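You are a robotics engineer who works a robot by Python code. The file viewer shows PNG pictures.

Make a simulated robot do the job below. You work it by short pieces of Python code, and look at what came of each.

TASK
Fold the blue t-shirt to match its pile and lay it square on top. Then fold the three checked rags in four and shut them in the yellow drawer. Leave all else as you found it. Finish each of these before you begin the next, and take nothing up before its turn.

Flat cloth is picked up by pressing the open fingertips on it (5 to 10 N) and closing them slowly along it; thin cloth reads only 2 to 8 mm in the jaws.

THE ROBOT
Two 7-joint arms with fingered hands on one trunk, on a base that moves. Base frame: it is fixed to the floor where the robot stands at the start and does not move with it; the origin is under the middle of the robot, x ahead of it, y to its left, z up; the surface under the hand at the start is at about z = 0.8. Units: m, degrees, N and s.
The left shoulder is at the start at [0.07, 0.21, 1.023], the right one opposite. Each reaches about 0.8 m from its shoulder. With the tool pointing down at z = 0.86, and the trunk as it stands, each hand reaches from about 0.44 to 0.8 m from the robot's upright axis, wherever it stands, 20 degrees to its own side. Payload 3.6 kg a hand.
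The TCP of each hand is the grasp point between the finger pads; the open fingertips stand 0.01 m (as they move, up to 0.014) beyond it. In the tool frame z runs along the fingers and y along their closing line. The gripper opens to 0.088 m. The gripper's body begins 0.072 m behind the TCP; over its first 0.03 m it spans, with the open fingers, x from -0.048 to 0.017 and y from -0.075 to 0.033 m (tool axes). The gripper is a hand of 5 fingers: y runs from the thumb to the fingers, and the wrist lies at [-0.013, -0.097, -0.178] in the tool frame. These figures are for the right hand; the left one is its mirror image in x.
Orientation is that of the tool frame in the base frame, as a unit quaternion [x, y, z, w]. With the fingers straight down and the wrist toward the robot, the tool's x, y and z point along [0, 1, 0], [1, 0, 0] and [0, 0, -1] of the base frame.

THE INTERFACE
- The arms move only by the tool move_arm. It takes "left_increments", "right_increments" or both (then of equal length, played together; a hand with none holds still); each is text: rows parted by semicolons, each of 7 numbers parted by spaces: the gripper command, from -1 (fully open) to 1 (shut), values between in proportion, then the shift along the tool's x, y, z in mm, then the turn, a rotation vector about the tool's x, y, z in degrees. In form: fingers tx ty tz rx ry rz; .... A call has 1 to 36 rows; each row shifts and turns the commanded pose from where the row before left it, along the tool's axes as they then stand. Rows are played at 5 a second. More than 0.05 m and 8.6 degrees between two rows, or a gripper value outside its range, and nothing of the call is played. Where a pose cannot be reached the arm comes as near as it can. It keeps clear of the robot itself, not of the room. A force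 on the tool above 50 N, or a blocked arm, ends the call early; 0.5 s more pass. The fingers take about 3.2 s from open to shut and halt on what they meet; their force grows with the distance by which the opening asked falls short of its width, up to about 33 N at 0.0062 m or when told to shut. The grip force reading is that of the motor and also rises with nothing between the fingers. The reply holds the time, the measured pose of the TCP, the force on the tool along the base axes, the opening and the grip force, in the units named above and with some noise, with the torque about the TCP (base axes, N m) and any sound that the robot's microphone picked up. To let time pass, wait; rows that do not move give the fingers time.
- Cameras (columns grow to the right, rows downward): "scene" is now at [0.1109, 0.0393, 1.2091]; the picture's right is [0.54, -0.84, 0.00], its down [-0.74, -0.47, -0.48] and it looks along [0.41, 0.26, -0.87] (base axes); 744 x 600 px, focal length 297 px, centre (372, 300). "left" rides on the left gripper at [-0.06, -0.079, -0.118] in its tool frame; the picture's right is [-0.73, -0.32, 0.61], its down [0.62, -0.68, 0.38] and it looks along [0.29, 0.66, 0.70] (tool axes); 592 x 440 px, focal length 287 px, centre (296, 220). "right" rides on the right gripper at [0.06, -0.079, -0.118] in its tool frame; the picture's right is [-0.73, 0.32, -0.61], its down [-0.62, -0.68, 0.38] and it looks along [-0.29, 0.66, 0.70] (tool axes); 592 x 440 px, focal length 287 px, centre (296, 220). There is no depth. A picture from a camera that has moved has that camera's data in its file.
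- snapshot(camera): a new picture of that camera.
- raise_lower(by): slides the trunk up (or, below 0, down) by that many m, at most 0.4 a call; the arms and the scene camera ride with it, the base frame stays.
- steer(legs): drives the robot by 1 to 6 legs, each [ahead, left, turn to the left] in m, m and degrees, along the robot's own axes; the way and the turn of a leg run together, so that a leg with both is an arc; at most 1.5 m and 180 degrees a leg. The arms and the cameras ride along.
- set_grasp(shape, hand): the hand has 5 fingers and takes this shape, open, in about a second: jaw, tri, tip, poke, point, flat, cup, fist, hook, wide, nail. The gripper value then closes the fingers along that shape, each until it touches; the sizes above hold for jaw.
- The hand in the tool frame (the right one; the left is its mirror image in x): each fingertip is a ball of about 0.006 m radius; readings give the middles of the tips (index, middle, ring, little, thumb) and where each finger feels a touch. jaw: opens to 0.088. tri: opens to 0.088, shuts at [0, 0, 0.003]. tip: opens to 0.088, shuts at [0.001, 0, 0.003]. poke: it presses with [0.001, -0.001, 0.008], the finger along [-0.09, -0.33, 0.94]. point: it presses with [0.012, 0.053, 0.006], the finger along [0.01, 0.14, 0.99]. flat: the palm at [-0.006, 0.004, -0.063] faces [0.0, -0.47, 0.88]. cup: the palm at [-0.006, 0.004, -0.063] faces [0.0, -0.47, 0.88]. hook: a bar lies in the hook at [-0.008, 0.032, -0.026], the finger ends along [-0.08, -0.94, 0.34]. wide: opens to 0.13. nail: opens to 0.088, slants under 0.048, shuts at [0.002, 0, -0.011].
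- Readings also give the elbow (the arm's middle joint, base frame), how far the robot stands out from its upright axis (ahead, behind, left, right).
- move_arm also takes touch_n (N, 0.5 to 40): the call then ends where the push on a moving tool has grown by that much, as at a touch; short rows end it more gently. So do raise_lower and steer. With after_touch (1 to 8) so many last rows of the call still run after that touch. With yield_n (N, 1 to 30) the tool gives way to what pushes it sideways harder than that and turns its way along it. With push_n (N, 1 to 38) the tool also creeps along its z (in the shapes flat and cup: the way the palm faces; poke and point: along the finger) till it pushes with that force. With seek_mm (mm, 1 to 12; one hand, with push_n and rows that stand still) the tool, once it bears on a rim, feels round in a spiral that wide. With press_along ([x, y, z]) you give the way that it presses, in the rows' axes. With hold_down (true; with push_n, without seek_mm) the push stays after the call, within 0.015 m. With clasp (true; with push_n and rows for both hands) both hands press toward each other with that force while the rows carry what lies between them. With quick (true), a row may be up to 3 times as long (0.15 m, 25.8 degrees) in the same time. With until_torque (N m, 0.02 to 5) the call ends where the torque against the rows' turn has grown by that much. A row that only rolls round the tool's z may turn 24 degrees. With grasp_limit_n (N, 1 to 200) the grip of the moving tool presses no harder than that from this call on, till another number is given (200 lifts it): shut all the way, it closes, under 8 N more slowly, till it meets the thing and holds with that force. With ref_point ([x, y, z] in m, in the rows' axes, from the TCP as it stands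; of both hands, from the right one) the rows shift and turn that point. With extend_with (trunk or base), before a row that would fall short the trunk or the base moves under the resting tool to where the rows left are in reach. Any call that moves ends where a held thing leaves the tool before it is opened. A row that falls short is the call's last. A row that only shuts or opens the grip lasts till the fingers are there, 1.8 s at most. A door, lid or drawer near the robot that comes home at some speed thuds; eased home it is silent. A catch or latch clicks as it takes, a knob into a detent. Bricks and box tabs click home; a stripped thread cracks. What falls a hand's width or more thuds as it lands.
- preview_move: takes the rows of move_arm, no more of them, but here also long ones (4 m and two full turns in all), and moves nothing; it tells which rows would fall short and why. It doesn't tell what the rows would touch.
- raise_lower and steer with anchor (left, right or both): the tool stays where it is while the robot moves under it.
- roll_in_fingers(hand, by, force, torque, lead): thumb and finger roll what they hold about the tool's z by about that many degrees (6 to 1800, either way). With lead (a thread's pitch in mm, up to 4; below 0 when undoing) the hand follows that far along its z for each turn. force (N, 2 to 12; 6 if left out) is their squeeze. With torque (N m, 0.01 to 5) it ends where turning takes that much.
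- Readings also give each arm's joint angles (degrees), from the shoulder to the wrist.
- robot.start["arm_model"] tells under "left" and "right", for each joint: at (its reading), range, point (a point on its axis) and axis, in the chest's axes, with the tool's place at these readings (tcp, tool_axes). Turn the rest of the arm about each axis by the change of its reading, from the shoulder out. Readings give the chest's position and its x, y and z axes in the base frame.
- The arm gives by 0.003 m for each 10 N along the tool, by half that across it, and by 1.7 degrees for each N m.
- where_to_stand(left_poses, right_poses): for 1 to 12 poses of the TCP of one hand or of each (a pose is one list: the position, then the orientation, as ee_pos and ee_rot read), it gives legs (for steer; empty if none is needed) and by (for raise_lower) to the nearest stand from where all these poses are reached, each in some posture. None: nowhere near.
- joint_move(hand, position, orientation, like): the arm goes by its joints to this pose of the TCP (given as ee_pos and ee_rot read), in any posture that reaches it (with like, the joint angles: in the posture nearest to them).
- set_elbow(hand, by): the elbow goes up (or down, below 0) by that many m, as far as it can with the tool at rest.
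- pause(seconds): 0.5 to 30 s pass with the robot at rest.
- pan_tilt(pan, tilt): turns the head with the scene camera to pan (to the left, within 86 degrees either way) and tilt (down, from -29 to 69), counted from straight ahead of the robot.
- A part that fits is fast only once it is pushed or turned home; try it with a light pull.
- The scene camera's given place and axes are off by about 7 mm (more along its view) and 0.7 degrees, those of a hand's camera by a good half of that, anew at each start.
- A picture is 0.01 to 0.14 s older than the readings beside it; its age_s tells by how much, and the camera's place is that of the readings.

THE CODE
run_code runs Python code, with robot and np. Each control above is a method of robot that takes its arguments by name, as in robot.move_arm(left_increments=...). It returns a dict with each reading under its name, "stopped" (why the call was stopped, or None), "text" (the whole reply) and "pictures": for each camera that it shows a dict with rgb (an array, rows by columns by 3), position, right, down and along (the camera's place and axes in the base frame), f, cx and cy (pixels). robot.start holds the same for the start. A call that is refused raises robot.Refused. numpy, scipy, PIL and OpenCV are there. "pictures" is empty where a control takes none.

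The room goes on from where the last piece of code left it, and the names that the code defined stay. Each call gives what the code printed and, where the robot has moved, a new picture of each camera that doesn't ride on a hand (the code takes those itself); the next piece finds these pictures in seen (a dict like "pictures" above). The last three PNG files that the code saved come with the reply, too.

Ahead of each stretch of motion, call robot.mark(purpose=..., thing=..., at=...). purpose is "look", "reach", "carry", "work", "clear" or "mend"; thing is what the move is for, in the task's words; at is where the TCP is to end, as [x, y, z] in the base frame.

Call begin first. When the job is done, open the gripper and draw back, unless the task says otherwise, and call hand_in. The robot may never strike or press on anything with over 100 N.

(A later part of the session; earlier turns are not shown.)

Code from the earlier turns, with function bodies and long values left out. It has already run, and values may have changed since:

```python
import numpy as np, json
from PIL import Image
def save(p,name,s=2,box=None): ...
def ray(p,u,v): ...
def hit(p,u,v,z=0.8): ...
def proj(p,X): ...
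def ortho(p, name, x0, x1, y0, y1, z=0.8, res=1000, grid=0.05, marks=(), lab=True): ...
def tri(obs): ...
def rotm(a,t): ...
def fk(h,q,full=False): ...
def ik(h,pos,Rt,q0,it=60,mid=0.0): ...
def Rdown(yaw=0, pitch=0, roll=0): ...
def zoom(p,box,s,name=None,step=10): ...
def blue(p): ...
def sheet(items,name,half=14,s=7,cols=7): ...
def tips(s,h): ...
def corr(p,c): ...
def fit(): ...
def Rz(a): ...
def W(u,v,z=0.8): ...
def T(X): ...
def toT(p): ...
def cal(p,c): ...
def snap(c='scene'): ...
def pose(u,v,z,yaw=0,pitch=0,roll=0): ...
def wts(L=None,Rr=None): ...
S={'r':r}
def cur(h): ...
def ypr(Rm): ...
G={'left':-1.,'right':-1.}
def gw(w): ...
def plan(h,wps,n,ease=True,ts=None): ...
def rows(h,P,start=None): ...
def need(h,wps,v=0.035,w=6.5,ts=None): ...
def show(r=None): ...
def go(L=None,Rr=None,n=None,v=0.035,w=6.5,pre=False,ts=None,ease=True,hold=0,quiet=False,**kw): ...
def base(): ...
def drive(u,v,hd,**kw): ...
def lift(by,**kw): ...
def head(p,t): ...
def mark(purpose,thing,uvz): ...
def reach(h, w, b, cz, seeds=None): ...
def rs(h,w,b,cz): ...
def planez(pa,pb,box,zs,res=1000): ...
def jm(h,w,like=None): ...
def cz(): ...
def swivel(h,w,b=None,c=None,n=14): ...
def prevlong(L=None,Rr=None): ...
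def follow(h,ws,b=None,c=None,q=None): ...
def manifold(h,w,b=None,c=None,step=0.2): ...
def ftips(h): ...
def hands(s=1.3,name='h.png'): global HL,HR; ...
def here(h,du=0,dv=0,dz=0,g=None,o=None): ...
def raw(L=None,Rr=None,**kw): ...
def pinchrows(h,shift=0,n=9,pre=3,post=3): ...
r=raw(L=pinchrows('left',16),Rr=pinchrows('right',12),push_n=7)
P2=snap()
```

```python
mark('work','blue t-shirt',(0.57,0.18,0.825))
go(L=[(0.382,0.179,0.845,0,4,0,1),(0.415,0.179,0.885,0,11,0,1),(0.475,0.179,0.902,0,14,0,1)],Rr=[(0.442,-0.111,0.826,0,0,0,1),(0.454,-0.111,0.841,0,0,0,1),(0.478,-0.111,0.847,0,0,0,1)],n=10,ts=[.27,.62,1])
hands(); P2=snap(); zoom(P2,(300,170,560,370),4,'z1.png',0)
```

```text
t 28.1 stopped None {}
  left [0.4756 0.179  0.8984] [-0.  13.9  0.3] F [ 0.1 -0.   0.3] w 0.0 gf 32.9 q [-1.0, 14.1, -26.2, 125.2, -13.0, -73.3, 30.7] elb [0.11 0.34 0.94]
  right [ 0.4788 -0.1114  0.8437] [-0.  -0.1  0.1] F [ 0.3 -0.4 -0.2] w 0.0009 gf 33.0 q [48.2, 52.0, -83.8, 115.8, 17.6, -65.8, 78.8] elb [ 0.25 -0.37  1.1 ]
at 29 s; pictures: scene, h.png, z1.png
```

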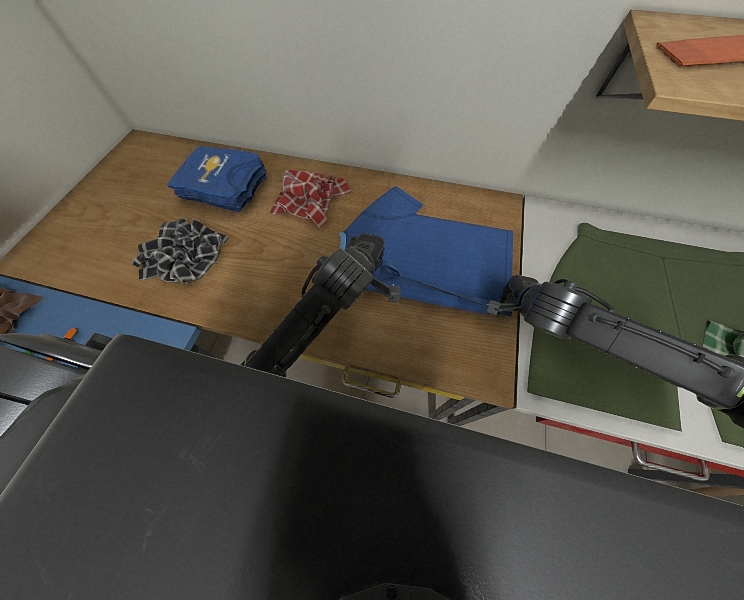

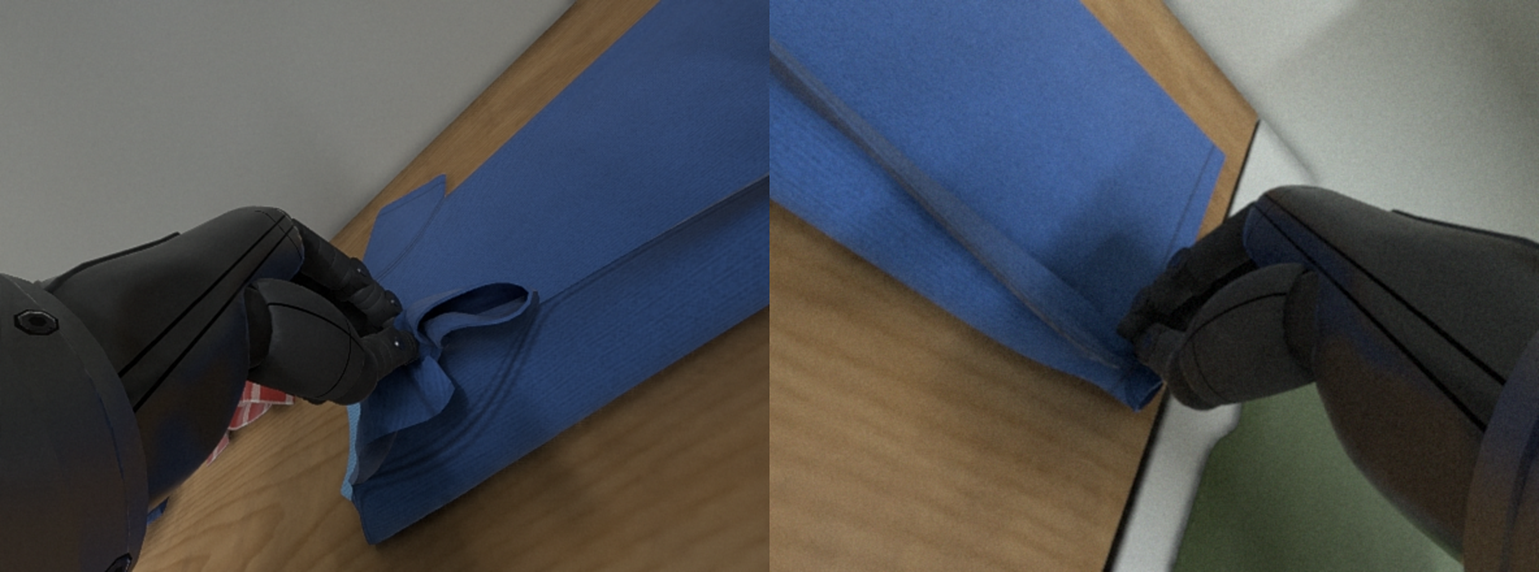

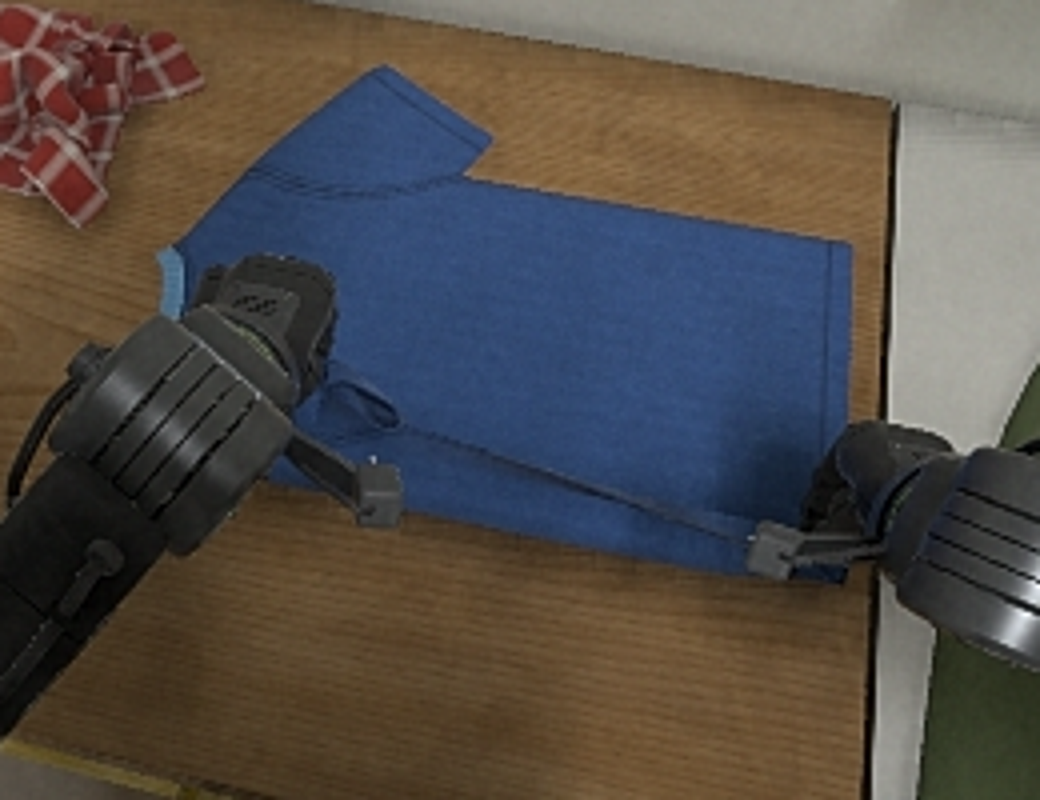

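```python
go(L=[(0.525,0.179,0.885,0,10,0,1),(0.558,0.179,0.855,0,4,0,1),(0.570,0.179,0.828,0,0,0,1)],Rr=[(0.496,-0.112,0.843,0,0,0,1),(0.510,-0.112,0.835,0,0,0,1),(0.516,-0.112,0.826,0,0,0,1)],n=9,ts=[.4,.75,1])
hands(); P2=snap(); ortho(P2,'o0.png',0.35,0.88,-0.2,0.42,z=0.804,res=1600,grid=0.025,marks=[cur('left')[0],cur('right')[0]])
ortho(HR,'o2.png',0.42,0.62,-0.2,0.12,z=0.805,res=2500,grid=0.02,marks=ftips('right'))
```

```text
t 35.1 stopped None {}
  left [0.5702 0.1794 0.8278] [-0.   0.1 -0.1] F [-0.4 -0.5  0. ] w 0.0 gf 33.3 q [20.2, 12.9, -29.3, 91.9, 2.7, -70.7, 30.8] elb [0.21 0.33 0.97]
  right [ 0.5158 -0.1114  0.8259] [-0.  -0.  -0.3] F [0.4 0.2 0.7] w 0.0009 gf 32.6 q [50.3, 47.6, -84.8, 106.0, 19.4, -61.1, 76.4] elb [ 0.26 -0.35  1.1 ]
at 35 s; pictures: scene, h.png, o0.png, o2.png
```

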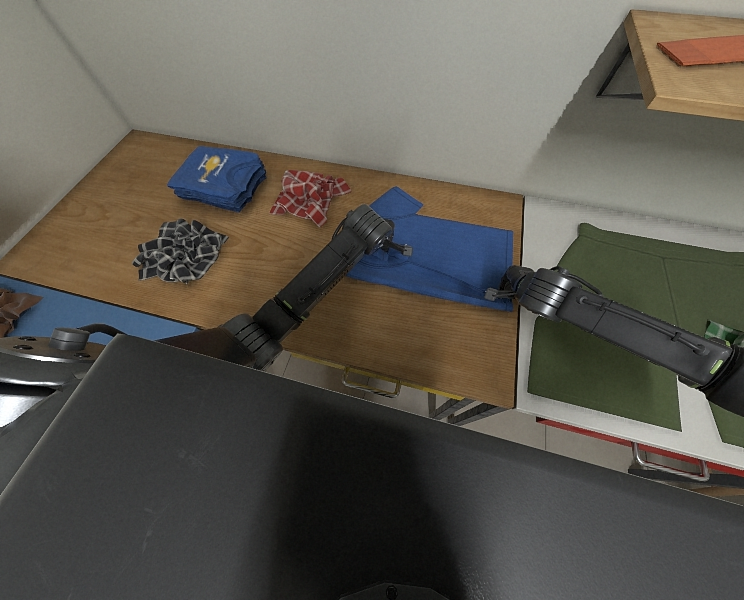

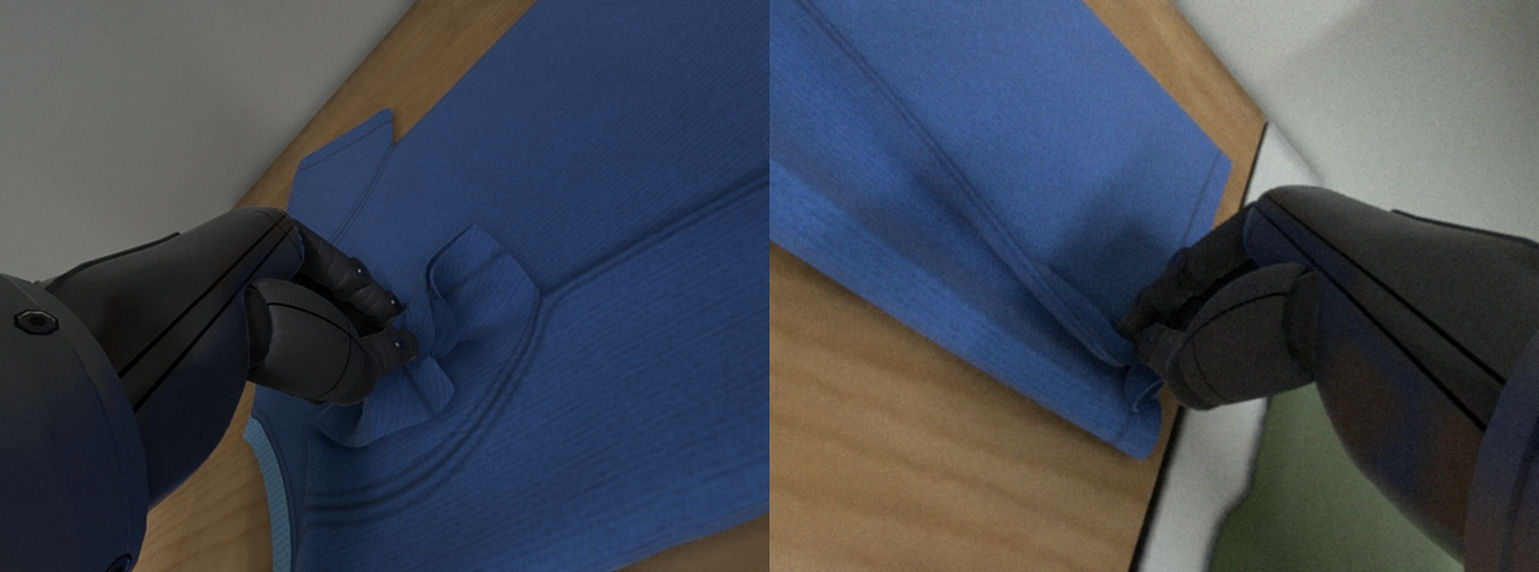

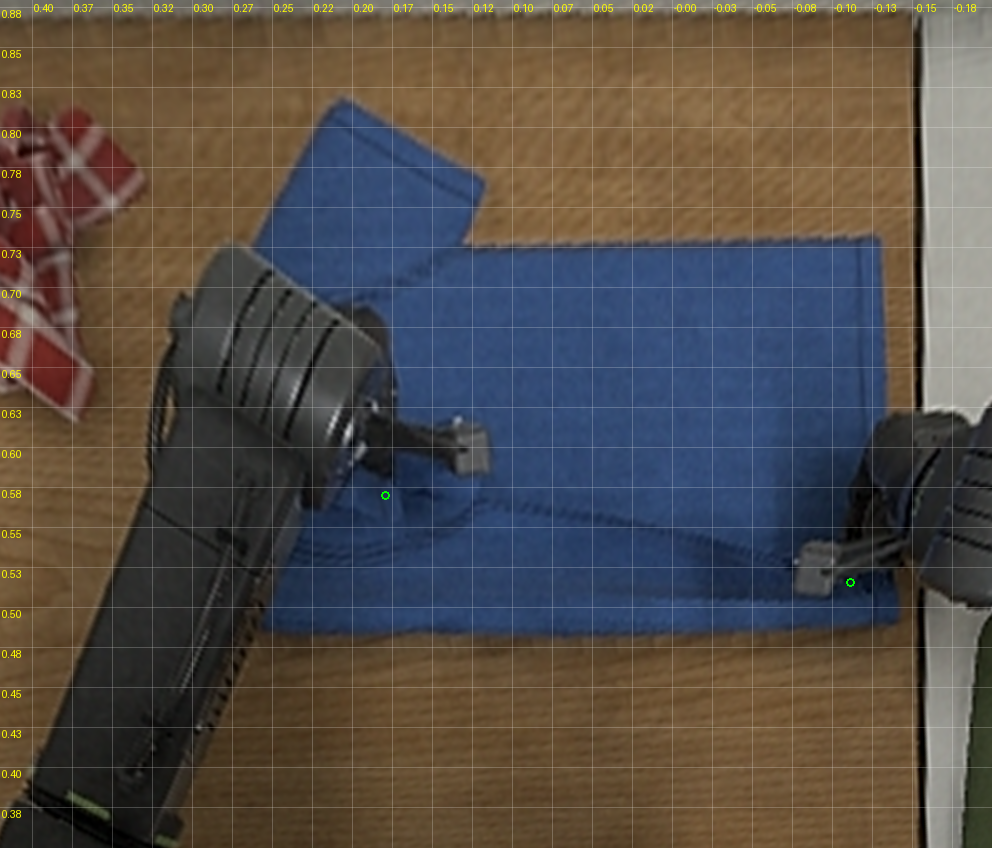

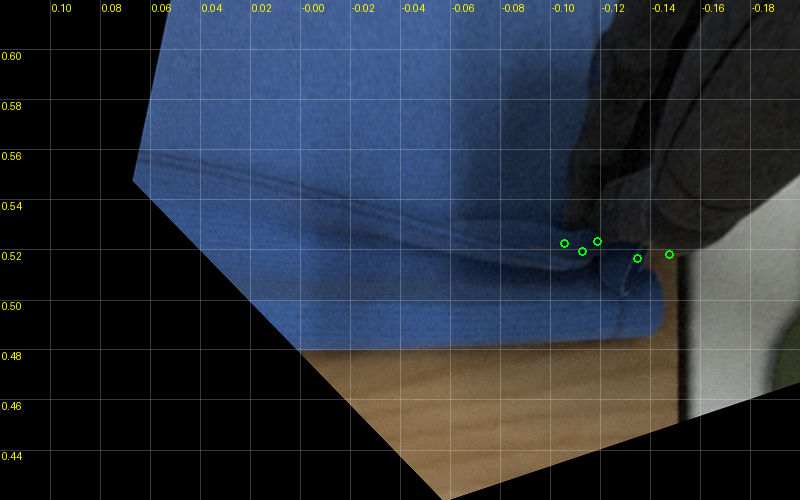

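```python
go(L=[(0.556,0.179,0.825,0,0,0,1)],Rr=[(0.502,-0.112,0.825,0,0,0,1)],n=3,quiet=True)
mark('clear','blue t-shirt',(0.63,0.18,0.83))
go(L=[(0.562,0.179,0.825,0,0,0,gw(0.02)),(0.578,0.179,0.825,0,0,0,gw(0.04))],Rr=[(0.508,-0.112,0.825,0,0,0,gw(0.02)),(0.524,-0.112,0.825,0,0,0,gw(0.04))],n=8,ts=[.5,1],ease=False)
hands()
```

```text
t 38.8 stopped None {}
  left [0.5783 0.1789 0.8243] [-0.  -0.   0.4] F [ 0.2 -0.  -0.1] w 0.0378 gf 0.1 q [21.5, 12.0, -29.4, 89.1, 2.5, -69.9, 30.3] elb [0.22 0.32 0.97]
  right [ 0.524  -0.1121  0.8255] [ 0.4  0.1 -0.1] F [-0.2  0.4 -0.4] w 0.0393 gf 0.1 q [50.4, 47.1, -84.0, 104.2, 20.2, -59.8, 75.0] elb [ 0.27 -0.35  1.1 ]
at 39 s; pictures: scene, h.png
```

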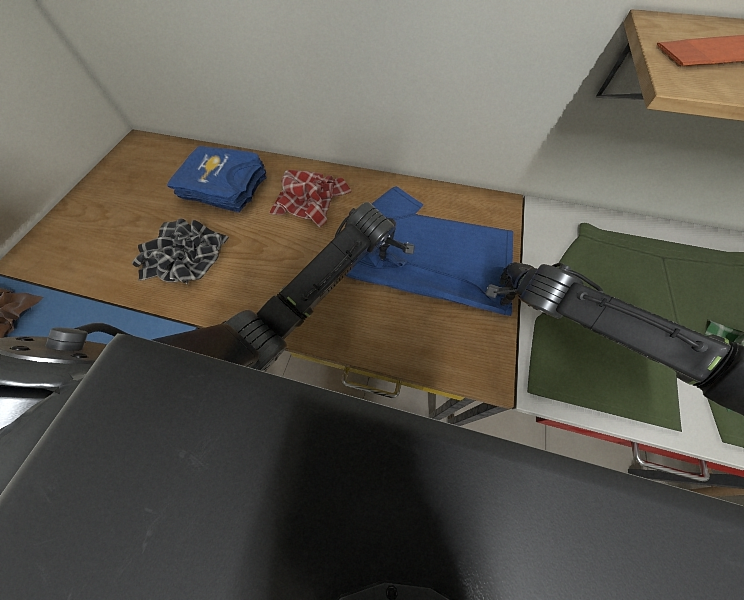

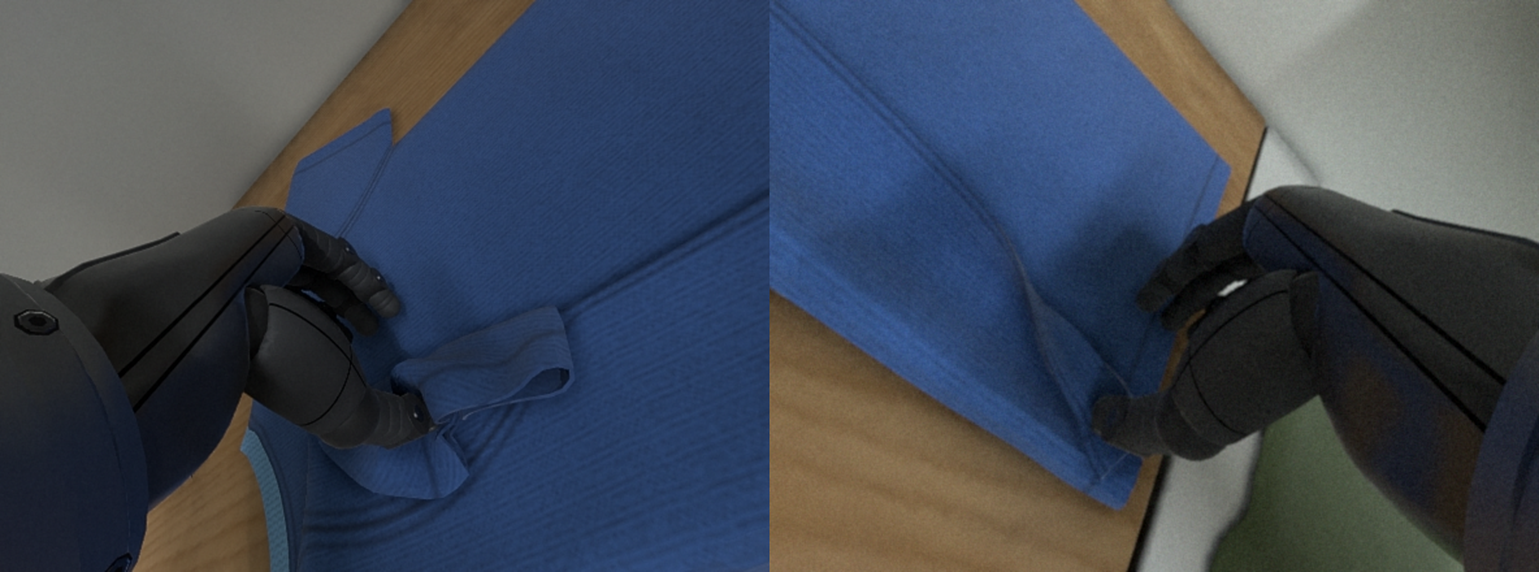

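```python
def gam(p,g=0.65):
    q=dict(p); q['rgb']=(255*np.clip(np.array(p['rgb'])/255.*1.25,0,1)**g).astype(np.uint8); return q
P2=snap()
ortho(gam(HL),'o1.png',0.44,0.66,0.04,0.33,z=0.812,res=3200,grid=0.02,marks=ftips('left')); ortho(gam(HR),'o2.png',0.44,0.62,-0.18,0.08,z=0.811,res=3200,grid=0.02,marks=ftips('right'))
ortho(gam(P2),'o0.png',0.42,0.7,-0.2,0.3,z=0.81,res=2400,grid=0.02)
print(np.round(ftips('left'),4)); print(np.round(ftips('right'),4))
```

```text
[[0.6042 0.1742 0.8209]
 [0.6037 0.1876 0.8199]
 [0.6036 0.2029 0.8246]
 [0.6064 0.2144 0.8347]
 [0.5509 0.1798 0.8216]]
[[ 0.5493 -0.1061  0.8221]
 [ 0.5506 -0.1215  0.8222]
 [ 0.5506 -0.1344  0.8255]
 [ 0.5523 -0.1481  0.8347]
 [ 0.497  -0.1118  0.8238]]
at 39 s; pictures: o1.png, o2.png, o0.png
```

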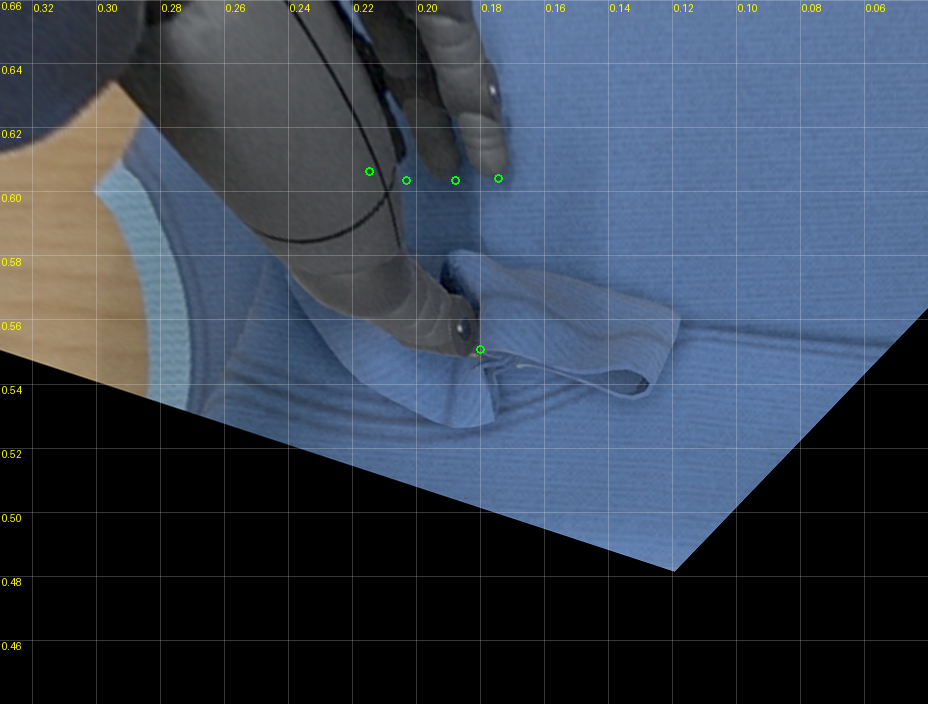

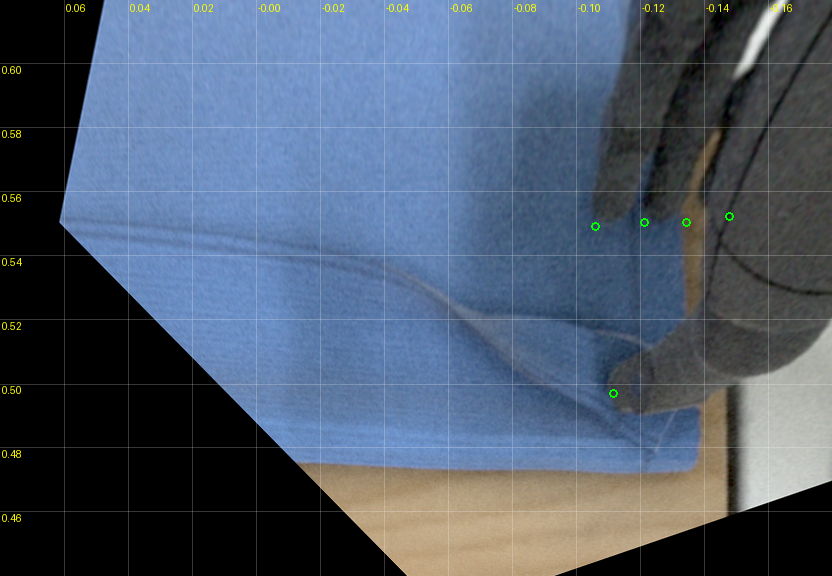

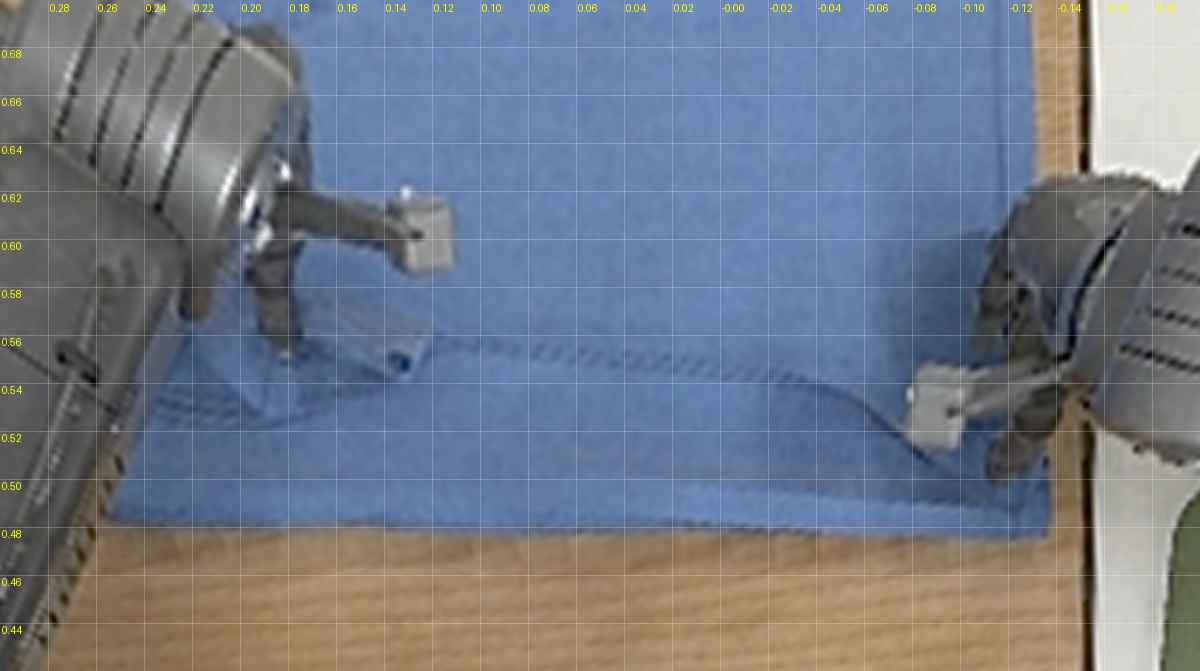

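```python
def bytip(h,i,P,o,g=None):
    loc=np.array(S['r'][h+'_fingertips'][i]); p=np.array(P)-Rdown(*o)@loc
    return (*p,*o,G[h] if g is None else g)
mark('mend','blue t-shirt',(0.65,0.18,0.83))
o=(0,14,0)
go(L=[bytip('left',4,(0.538,0.17,0.831),(0,7,0)),bytip('left',4,(0.519,0.155,0.826),o),bytip('left',4,(0.519,0.153,0.8135),o)],
   Rr=[bytip('right',4,(0.497,-0.095,0.832),(0,7,0)),bytip('right',4,(0.505,-0.058,0.826),o),bytip('right',4,(0.506,-0.055,0.8135),o)],n=8,ts=[.35,.7,1])
hands(name='h0.png')
go(L=[bytip('left',4,(0.56,0.162,0.8135),o),bytip('left',4,(0.595,0.176,0.8145),o),bytip('left',4,(0.64,0.19,0.817),o)],
   Rr=[bytip('right',4,(0.515,-0.088,0.8135),o),bytip('right',4,(0.531,-0.114,0.8135),o),bytip('right',4,(0.562,-0.128,0.817),o)],n=12,ts=[.35,.65,1])
hands()
```

```text
t 41.1 stopped None {}
  left [0.5455 0.152  0.8229] [ 0.1 14.  -0.2] F [0.1 0.2 0.7] w 0.0378 gf 0.0 q [9.5, 11.9, -32.2, 99.3, -15.0, -58.7, 39.8] elb [0.16 0.32 0.95]
  right [ 0.5318 -0.0552  0.8215] [-0.2 14.   0.1] F [ 0.8 -1.2  0.7] w 0.0393 gf 0.0 q [44.5, 38.8, -84.7, 103.5, -3.5, -64.5, 87.5] elb [ 0.27 -0.32  1.06]
t 44.0 stopped None {}
  left [0.6658 0.1896 0.8264] [ 0.  13.8 -0.1] F [-0.1  0.4  0.4] w 0.0381 gf 0.1 q [30.3, 12.2, -33.5, 71.8, -2.3, -48.0, 37.0] elb [0.26 0.32 0.99]
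  right [ 0.588  -0.129   0.8256] [-0.2 14.   0.1] F [ 0.4 -0.7  0.7] w 0.0393 gf 0.1 q [49.0, 44.8, -83.4, 94.5, 3.4, -49.9, 83.3] elb [ 0.27 -0.34  1.09]
at 44 s; pictures: scene, h0.png, h.png
```

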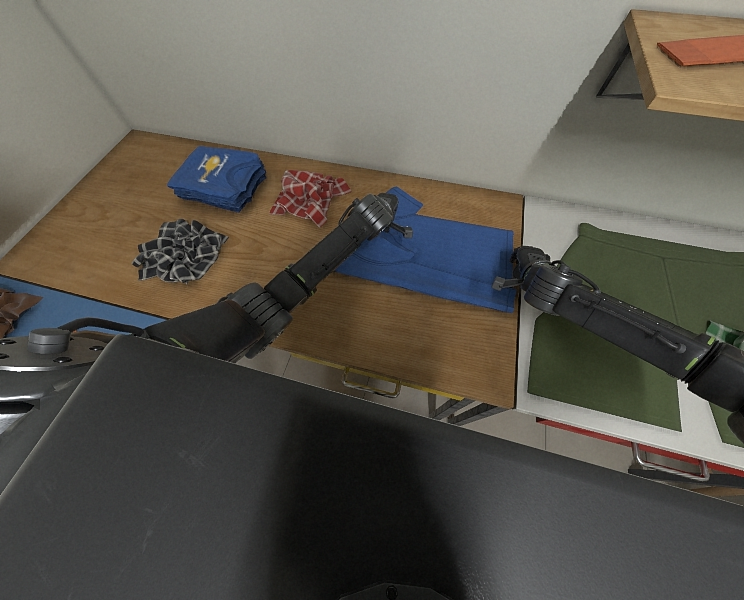

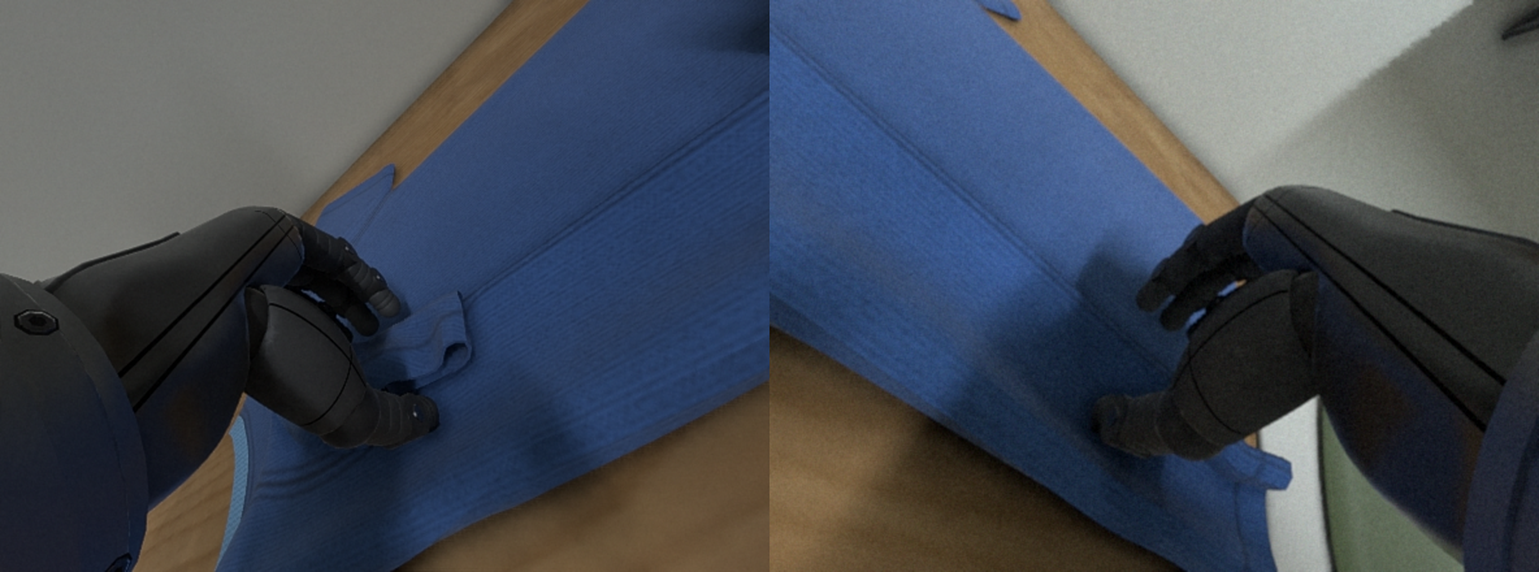

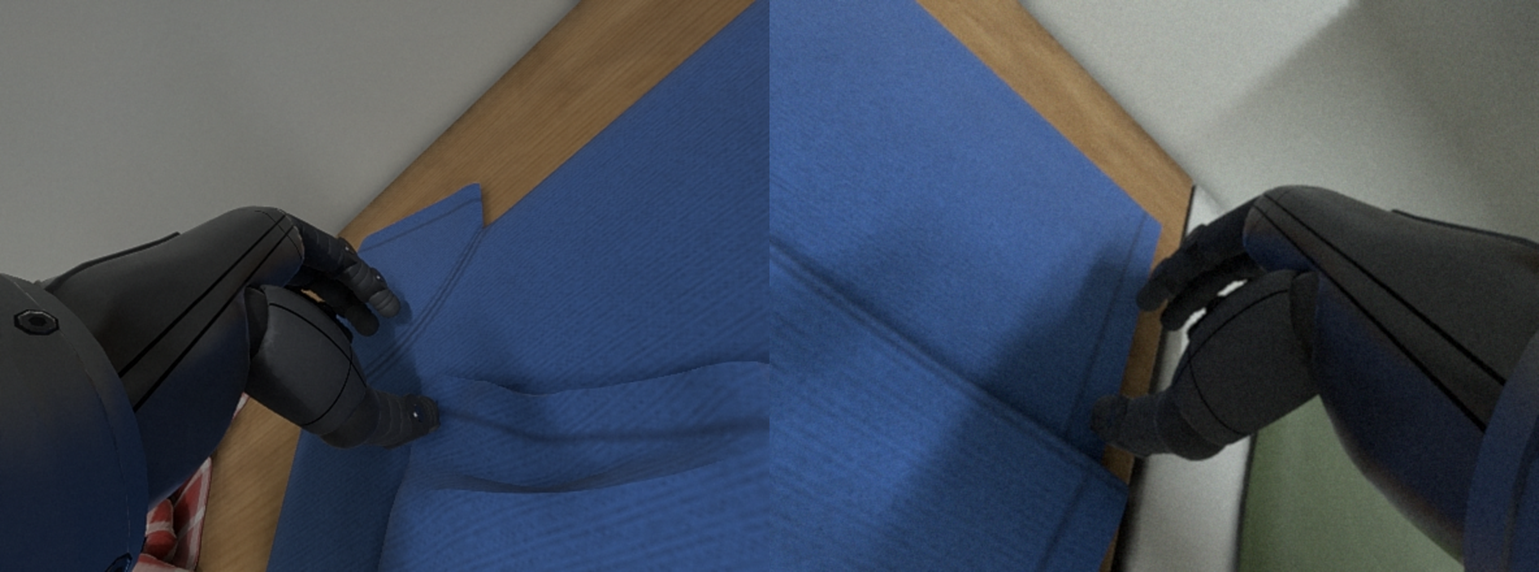

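```python
for c in [1.15,1.12]:
    print(c)
    follow('left',[(0.72,0.18,0.85,0,5,0),(0.785,0.18,0.83,0,0,0),(0.785,0.18,0.81,0,0,0),(0.66,0.18,0.91,0,15,0),(0.56,0.18,0.83,0,10,0),(0.56,0.18,0.83,0,-10,0),(0.46,0.18,0.83,0,-10,0)],(0.065,0.06,0),c)
    follow('right',[(0.712,-0.11,0.81,0,0,0),(0.66,-0.11,0.85,0,10,0),(0.62,-0.11,0.83,0,0,0),(0.56,-0.11,0.83,0,-10,0)],(0.065,0.06,0),c)
```

```text
1.15
   left [0.72 0.18 0.85 0.   5.   0.  ] [ 53  23 -54  79  24 -68  45] err 0.000 mg 12
   left [0.785 0.18  0.83  0.    0.    0.   ] [ 66  11 -63  43  39 -55  34] err 0.000 mg 26
   left [0.785 0.18  0.81  0.    0.    0.   ] [ 66  10 -67  39  41 -50  34] err 0.000 mg 30
   left [ 0.66  0.18  0.91  0.   15.    0.  ] [ 72  40 -84 106  25 -69  76] err 0.000 mg 11
   left [ 0.56  0.18  0.83  0.   10.    0.  ] [ 63  45 -91 120  15 -75  87] err 0.000 mg 5
   left [  0.56   0.18   0.83   0.   -10.     0.  ] [  81   41 -104  110   49  -68   81] err 0.000 mg 13
   left [  0.46   0.18   0.83   0.   -10.     0.  ] [  85   45 -113  131   41  -74   98] err 0.000 mg 6
   right [ 0.712 -0.11   0.81   0.     0.     0.   ] [ 67  33 -83  75  43 -55  54] err 0.000 mg 26
   right [ 0.66 -0.11  0.85  0.   10.    0.  ] [ 65  45 -82 101  27 -61  70] err 0.000 mg 19
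   right [ 0.62 -0.11  0.83  0.    0.    0.  ] [ 69  46 -89 103  37 -63  70] err 0.000 mg 17
   right [  0.56  -0.11   0.83   0.   -10.     0.  ] [ 78  49 -99 111  49 -66  73] err 0.000 mg 14
1.12
   left [0.72 0.18 0.85 0.   5.   0.  ] [ 60  26 -61  81  30 -70  49] err 0.000 mg 11
   left [0.785 0.18  0.83  0.    0.    0.   ] [ 71  14 -70  47  45 -57  37] err 0.000 mg 24
   left [0.785 0.18  0.81  0.    0.    0.   ] [ 70  13 -74  44  47 -53  38] err 0.000 mg 27
   left [ 0.66  0.18  0.91  0.   15.    0.  ] [ 82  41 -91 108  31 -69  79] err 0.000 mg 11
   left [ 0.56  0.18  0.83  0.   10.    0.  ] [ 74  46 -99 123  21 -76  91] err 0.000 mg 5
   left [  0.56   0.18   0.83   0.   -10.     0.  ] [  88   41 -107  112   54  -68   81] err 0.000 mg 13
   left [  0.46   0.18   0.83   0.   -10.     0.  ] [  93   45 -116  133   47  -74   99] err 0.000 mg 7
   right [ 0.712 -0.11   0.81   0.     0.     0.   ] [ 71  35 -85  78  46 -57  55] err 0.000 mg 23
   right [ 0.66 -0.11  0.85  0.   10.    0.  ] [ 71  46 -86 103  31 -63  71] err 0.000 mg 18
   right [ 0.62 -0.11  0.83  0.    0.    0.  ] [ 76  47 -93 106  42 -64  71] err 0.000 mg 16
   right [  0.56  -0.11   0.83   0.   -10.     0.  ] [  85   50 -102  114   54  -67   74] err 0.000 mg 13
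at 44 s; pictures: none, as the robot has not moved
```

```python
mark('reach','blue t-shirt',(0.785,0.18,0.826))
go(L=[(0.685,0.185,0.842,0,13,0,gw(0.034)),(0.72,0.18,0.85,0,12,0,gw(0.03))],Rr=[(0.61,-0.122,0.842,0,10,0,gw(0.034)),(0.66,-0.11,0.85,0,5,0,gw(0.027))],n=5,quiet=True)
drive(0.065,0.062,0)
lift(-0.085,anchor='both'); show()
hands(); P3=snap()
ortho(gam(P3),'o0.png',0.42,0.88,-0.2,0.36,z=0.803,res=2000,grid=0.02)
ortho(gam(HR),'o2.png',0.6,0.88,-0.2,0.1,z=0.802,res=2500,grid=0.02,marks=ftips('right'))
```

```text
base [ 0.06   0.066 -0.2  ] None [0.75, 0.27, 0.3, 0.42]
chest [0.0529, 0.0727, 1.1551] None
t 49.3 stopped None {}
  left [0.7656 0.1783 0.8506] [-0.1 12.2  0.1] F [0.2 0.3 0.2] w 0.0285 gf 0.0 q [45.2, 9.3, -32.0, 68.7, 6.5, -60.4, 29.5] elb [0.37 0.31 0.96]
  right [ 0.7052 -0.1115  0.8505] [-0.3  5.3 -0.3] F [ 0.3 -0.6  0.2] w 0.027 gf 0.0 q [69.3, 38.3, -83.4, 85.9, 37.4, -57.1, 61.1] elb [ 0.37 -0.32  1.07]
at 49 s; pictures: scene, h.png, o0.png, o2.png
```

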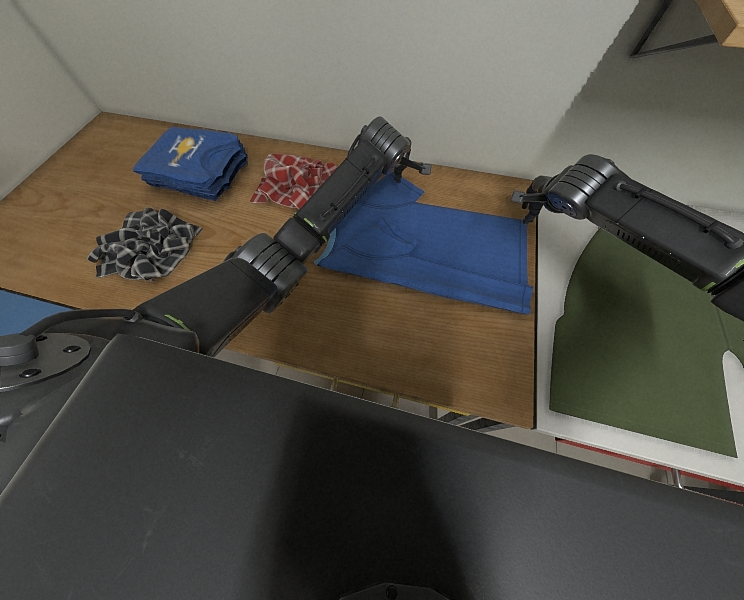

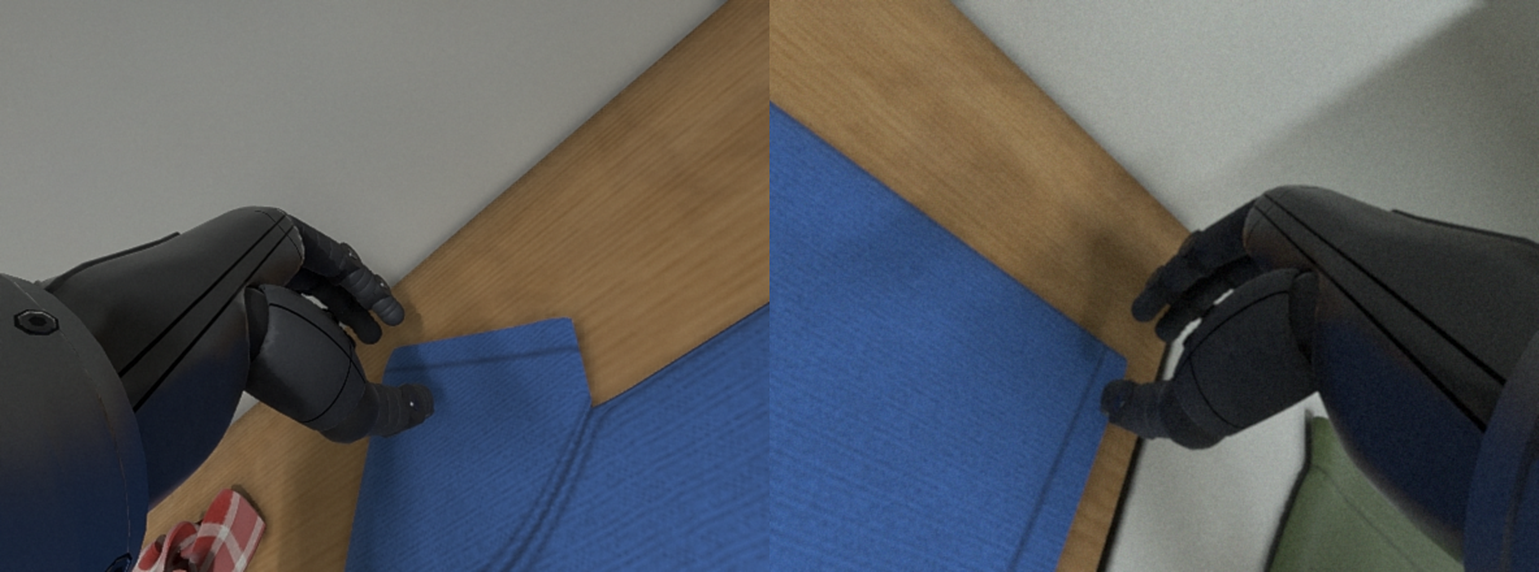

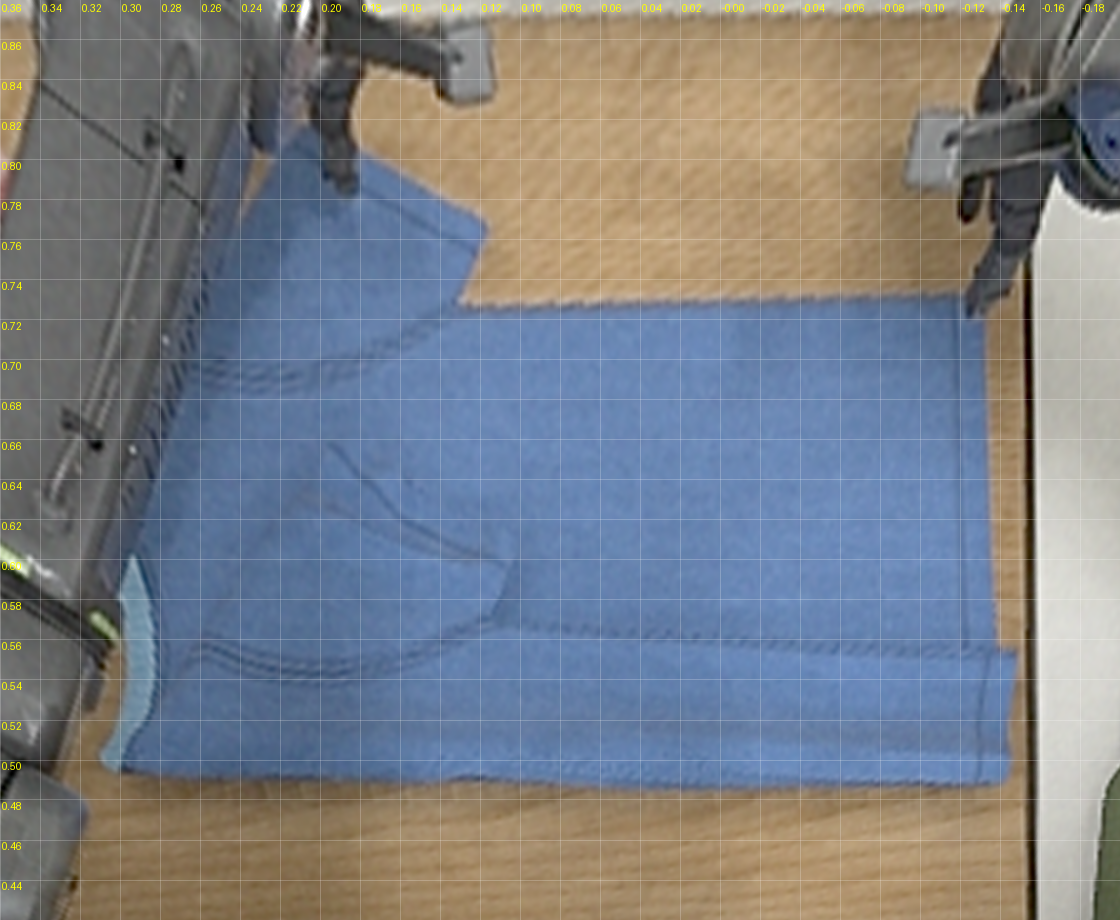

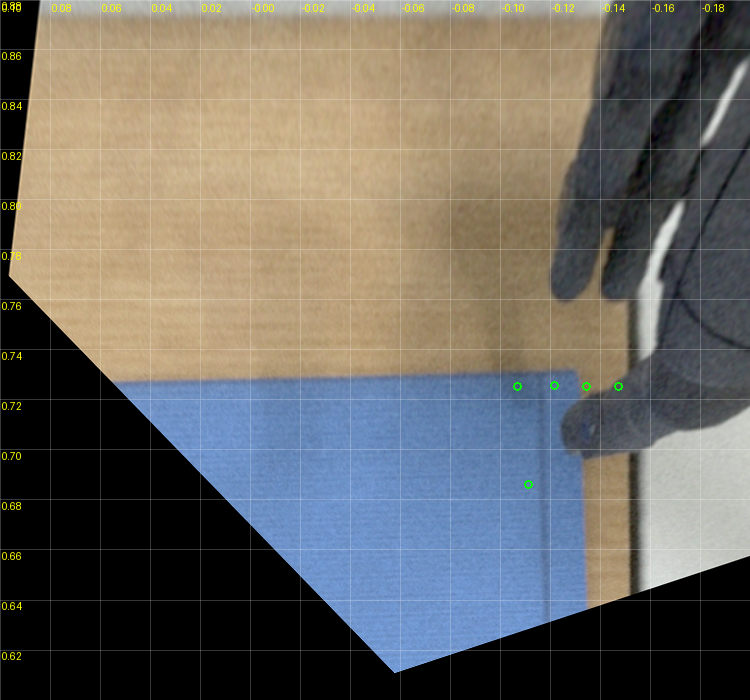

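```python
mark('mend','blue t-shirt',(0.56,0.254,0.812))
Lw=[(0.66,0.22,0.85,0,5,0,gw(0.05)),(0.585,0.252,0.84,0,0,0,gw(0.054)),(0.577,0.254,0.823,0,-1.5,0,gw(0.054))]
Rw=[(0.63,-0.10,0.848,0,2,0,gw(0.036)),(0.56,-0.09,0.84,0,0,0,gw(0.038)),(0.552,-0.09,0.823,0,-2,0,gw(0.038))]
r=go(L=Lw,Rr=Rw,pre=True)
```

```text
9 rows: every row is in reach
left fingertips at the last pose, as now bent (base frame): [[0.541, 0.354, 0.818], [0.539, 0.368, 0.819], [0.536, 0.382, 0.822], [0.536, 0.395, 0.832], [0.499, 0.351, 0.821]]
right fingertips at the last pose, as now bent (base frame): [[0.577, 0.021, 0.819], [0.58, 0.006, 0.818], [0.583, -0.006, 0.822], [0.587, -0.019, 0.832], [0.539, 0.009, 0.822]]
at 49 s; pictures: scene
```

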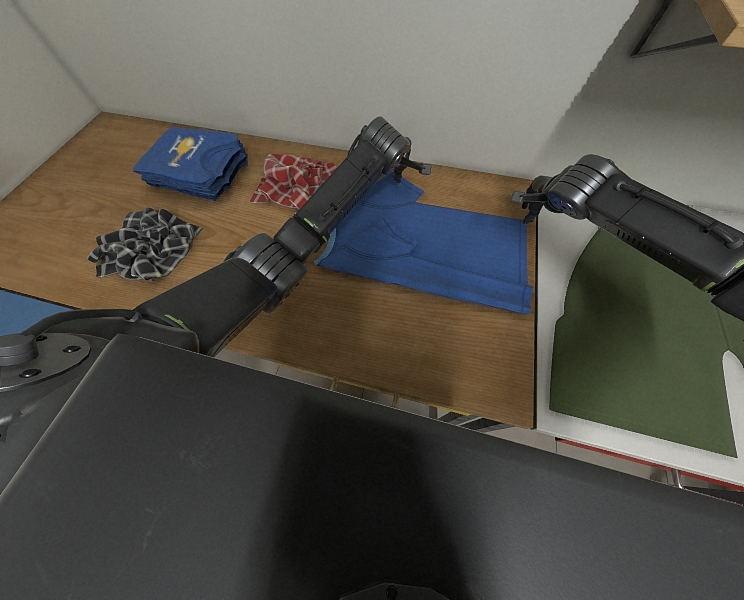

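```python
go(L=Lw,Rr=Rw)
hands()
ortho(gam(HL),'o1.png',0.46,0.68,0.1,0.34,z=0.805,res=3200,grid=0.02,marks=ftips('left')); ortho(gam(HR),'o2.png',0.44,0.64,-0.18,0.06,z=0.805,res=3200,grid=0.02,marks=ftips('right'))
```

```text
t 52.1 stopped None {}
  left [0.5767 0.2543 0.8224] [-0.  -1.7  0.1] F [-0.  -0.1  0.2] w 0.0534 gf 0.0 q [29.1, 41.4, -41.3, 112.1, 25.4, -78.6, 46.3] elb [0.27 0.46 0.95]
  right [ 0.5516 -0.09    0.8226] [-0.1 -2.2 -0. ] F [ 0.8 -0.4  0.3] w 0.0375 gf 0.0 q [62.3, 49.0, -86.4, 116.7, 31.7, -72.0, 76.4] elb [ 0.33 -0.36  1.05]
at 52 s; pictures: scene, h.png, o1.png, o2.png
```

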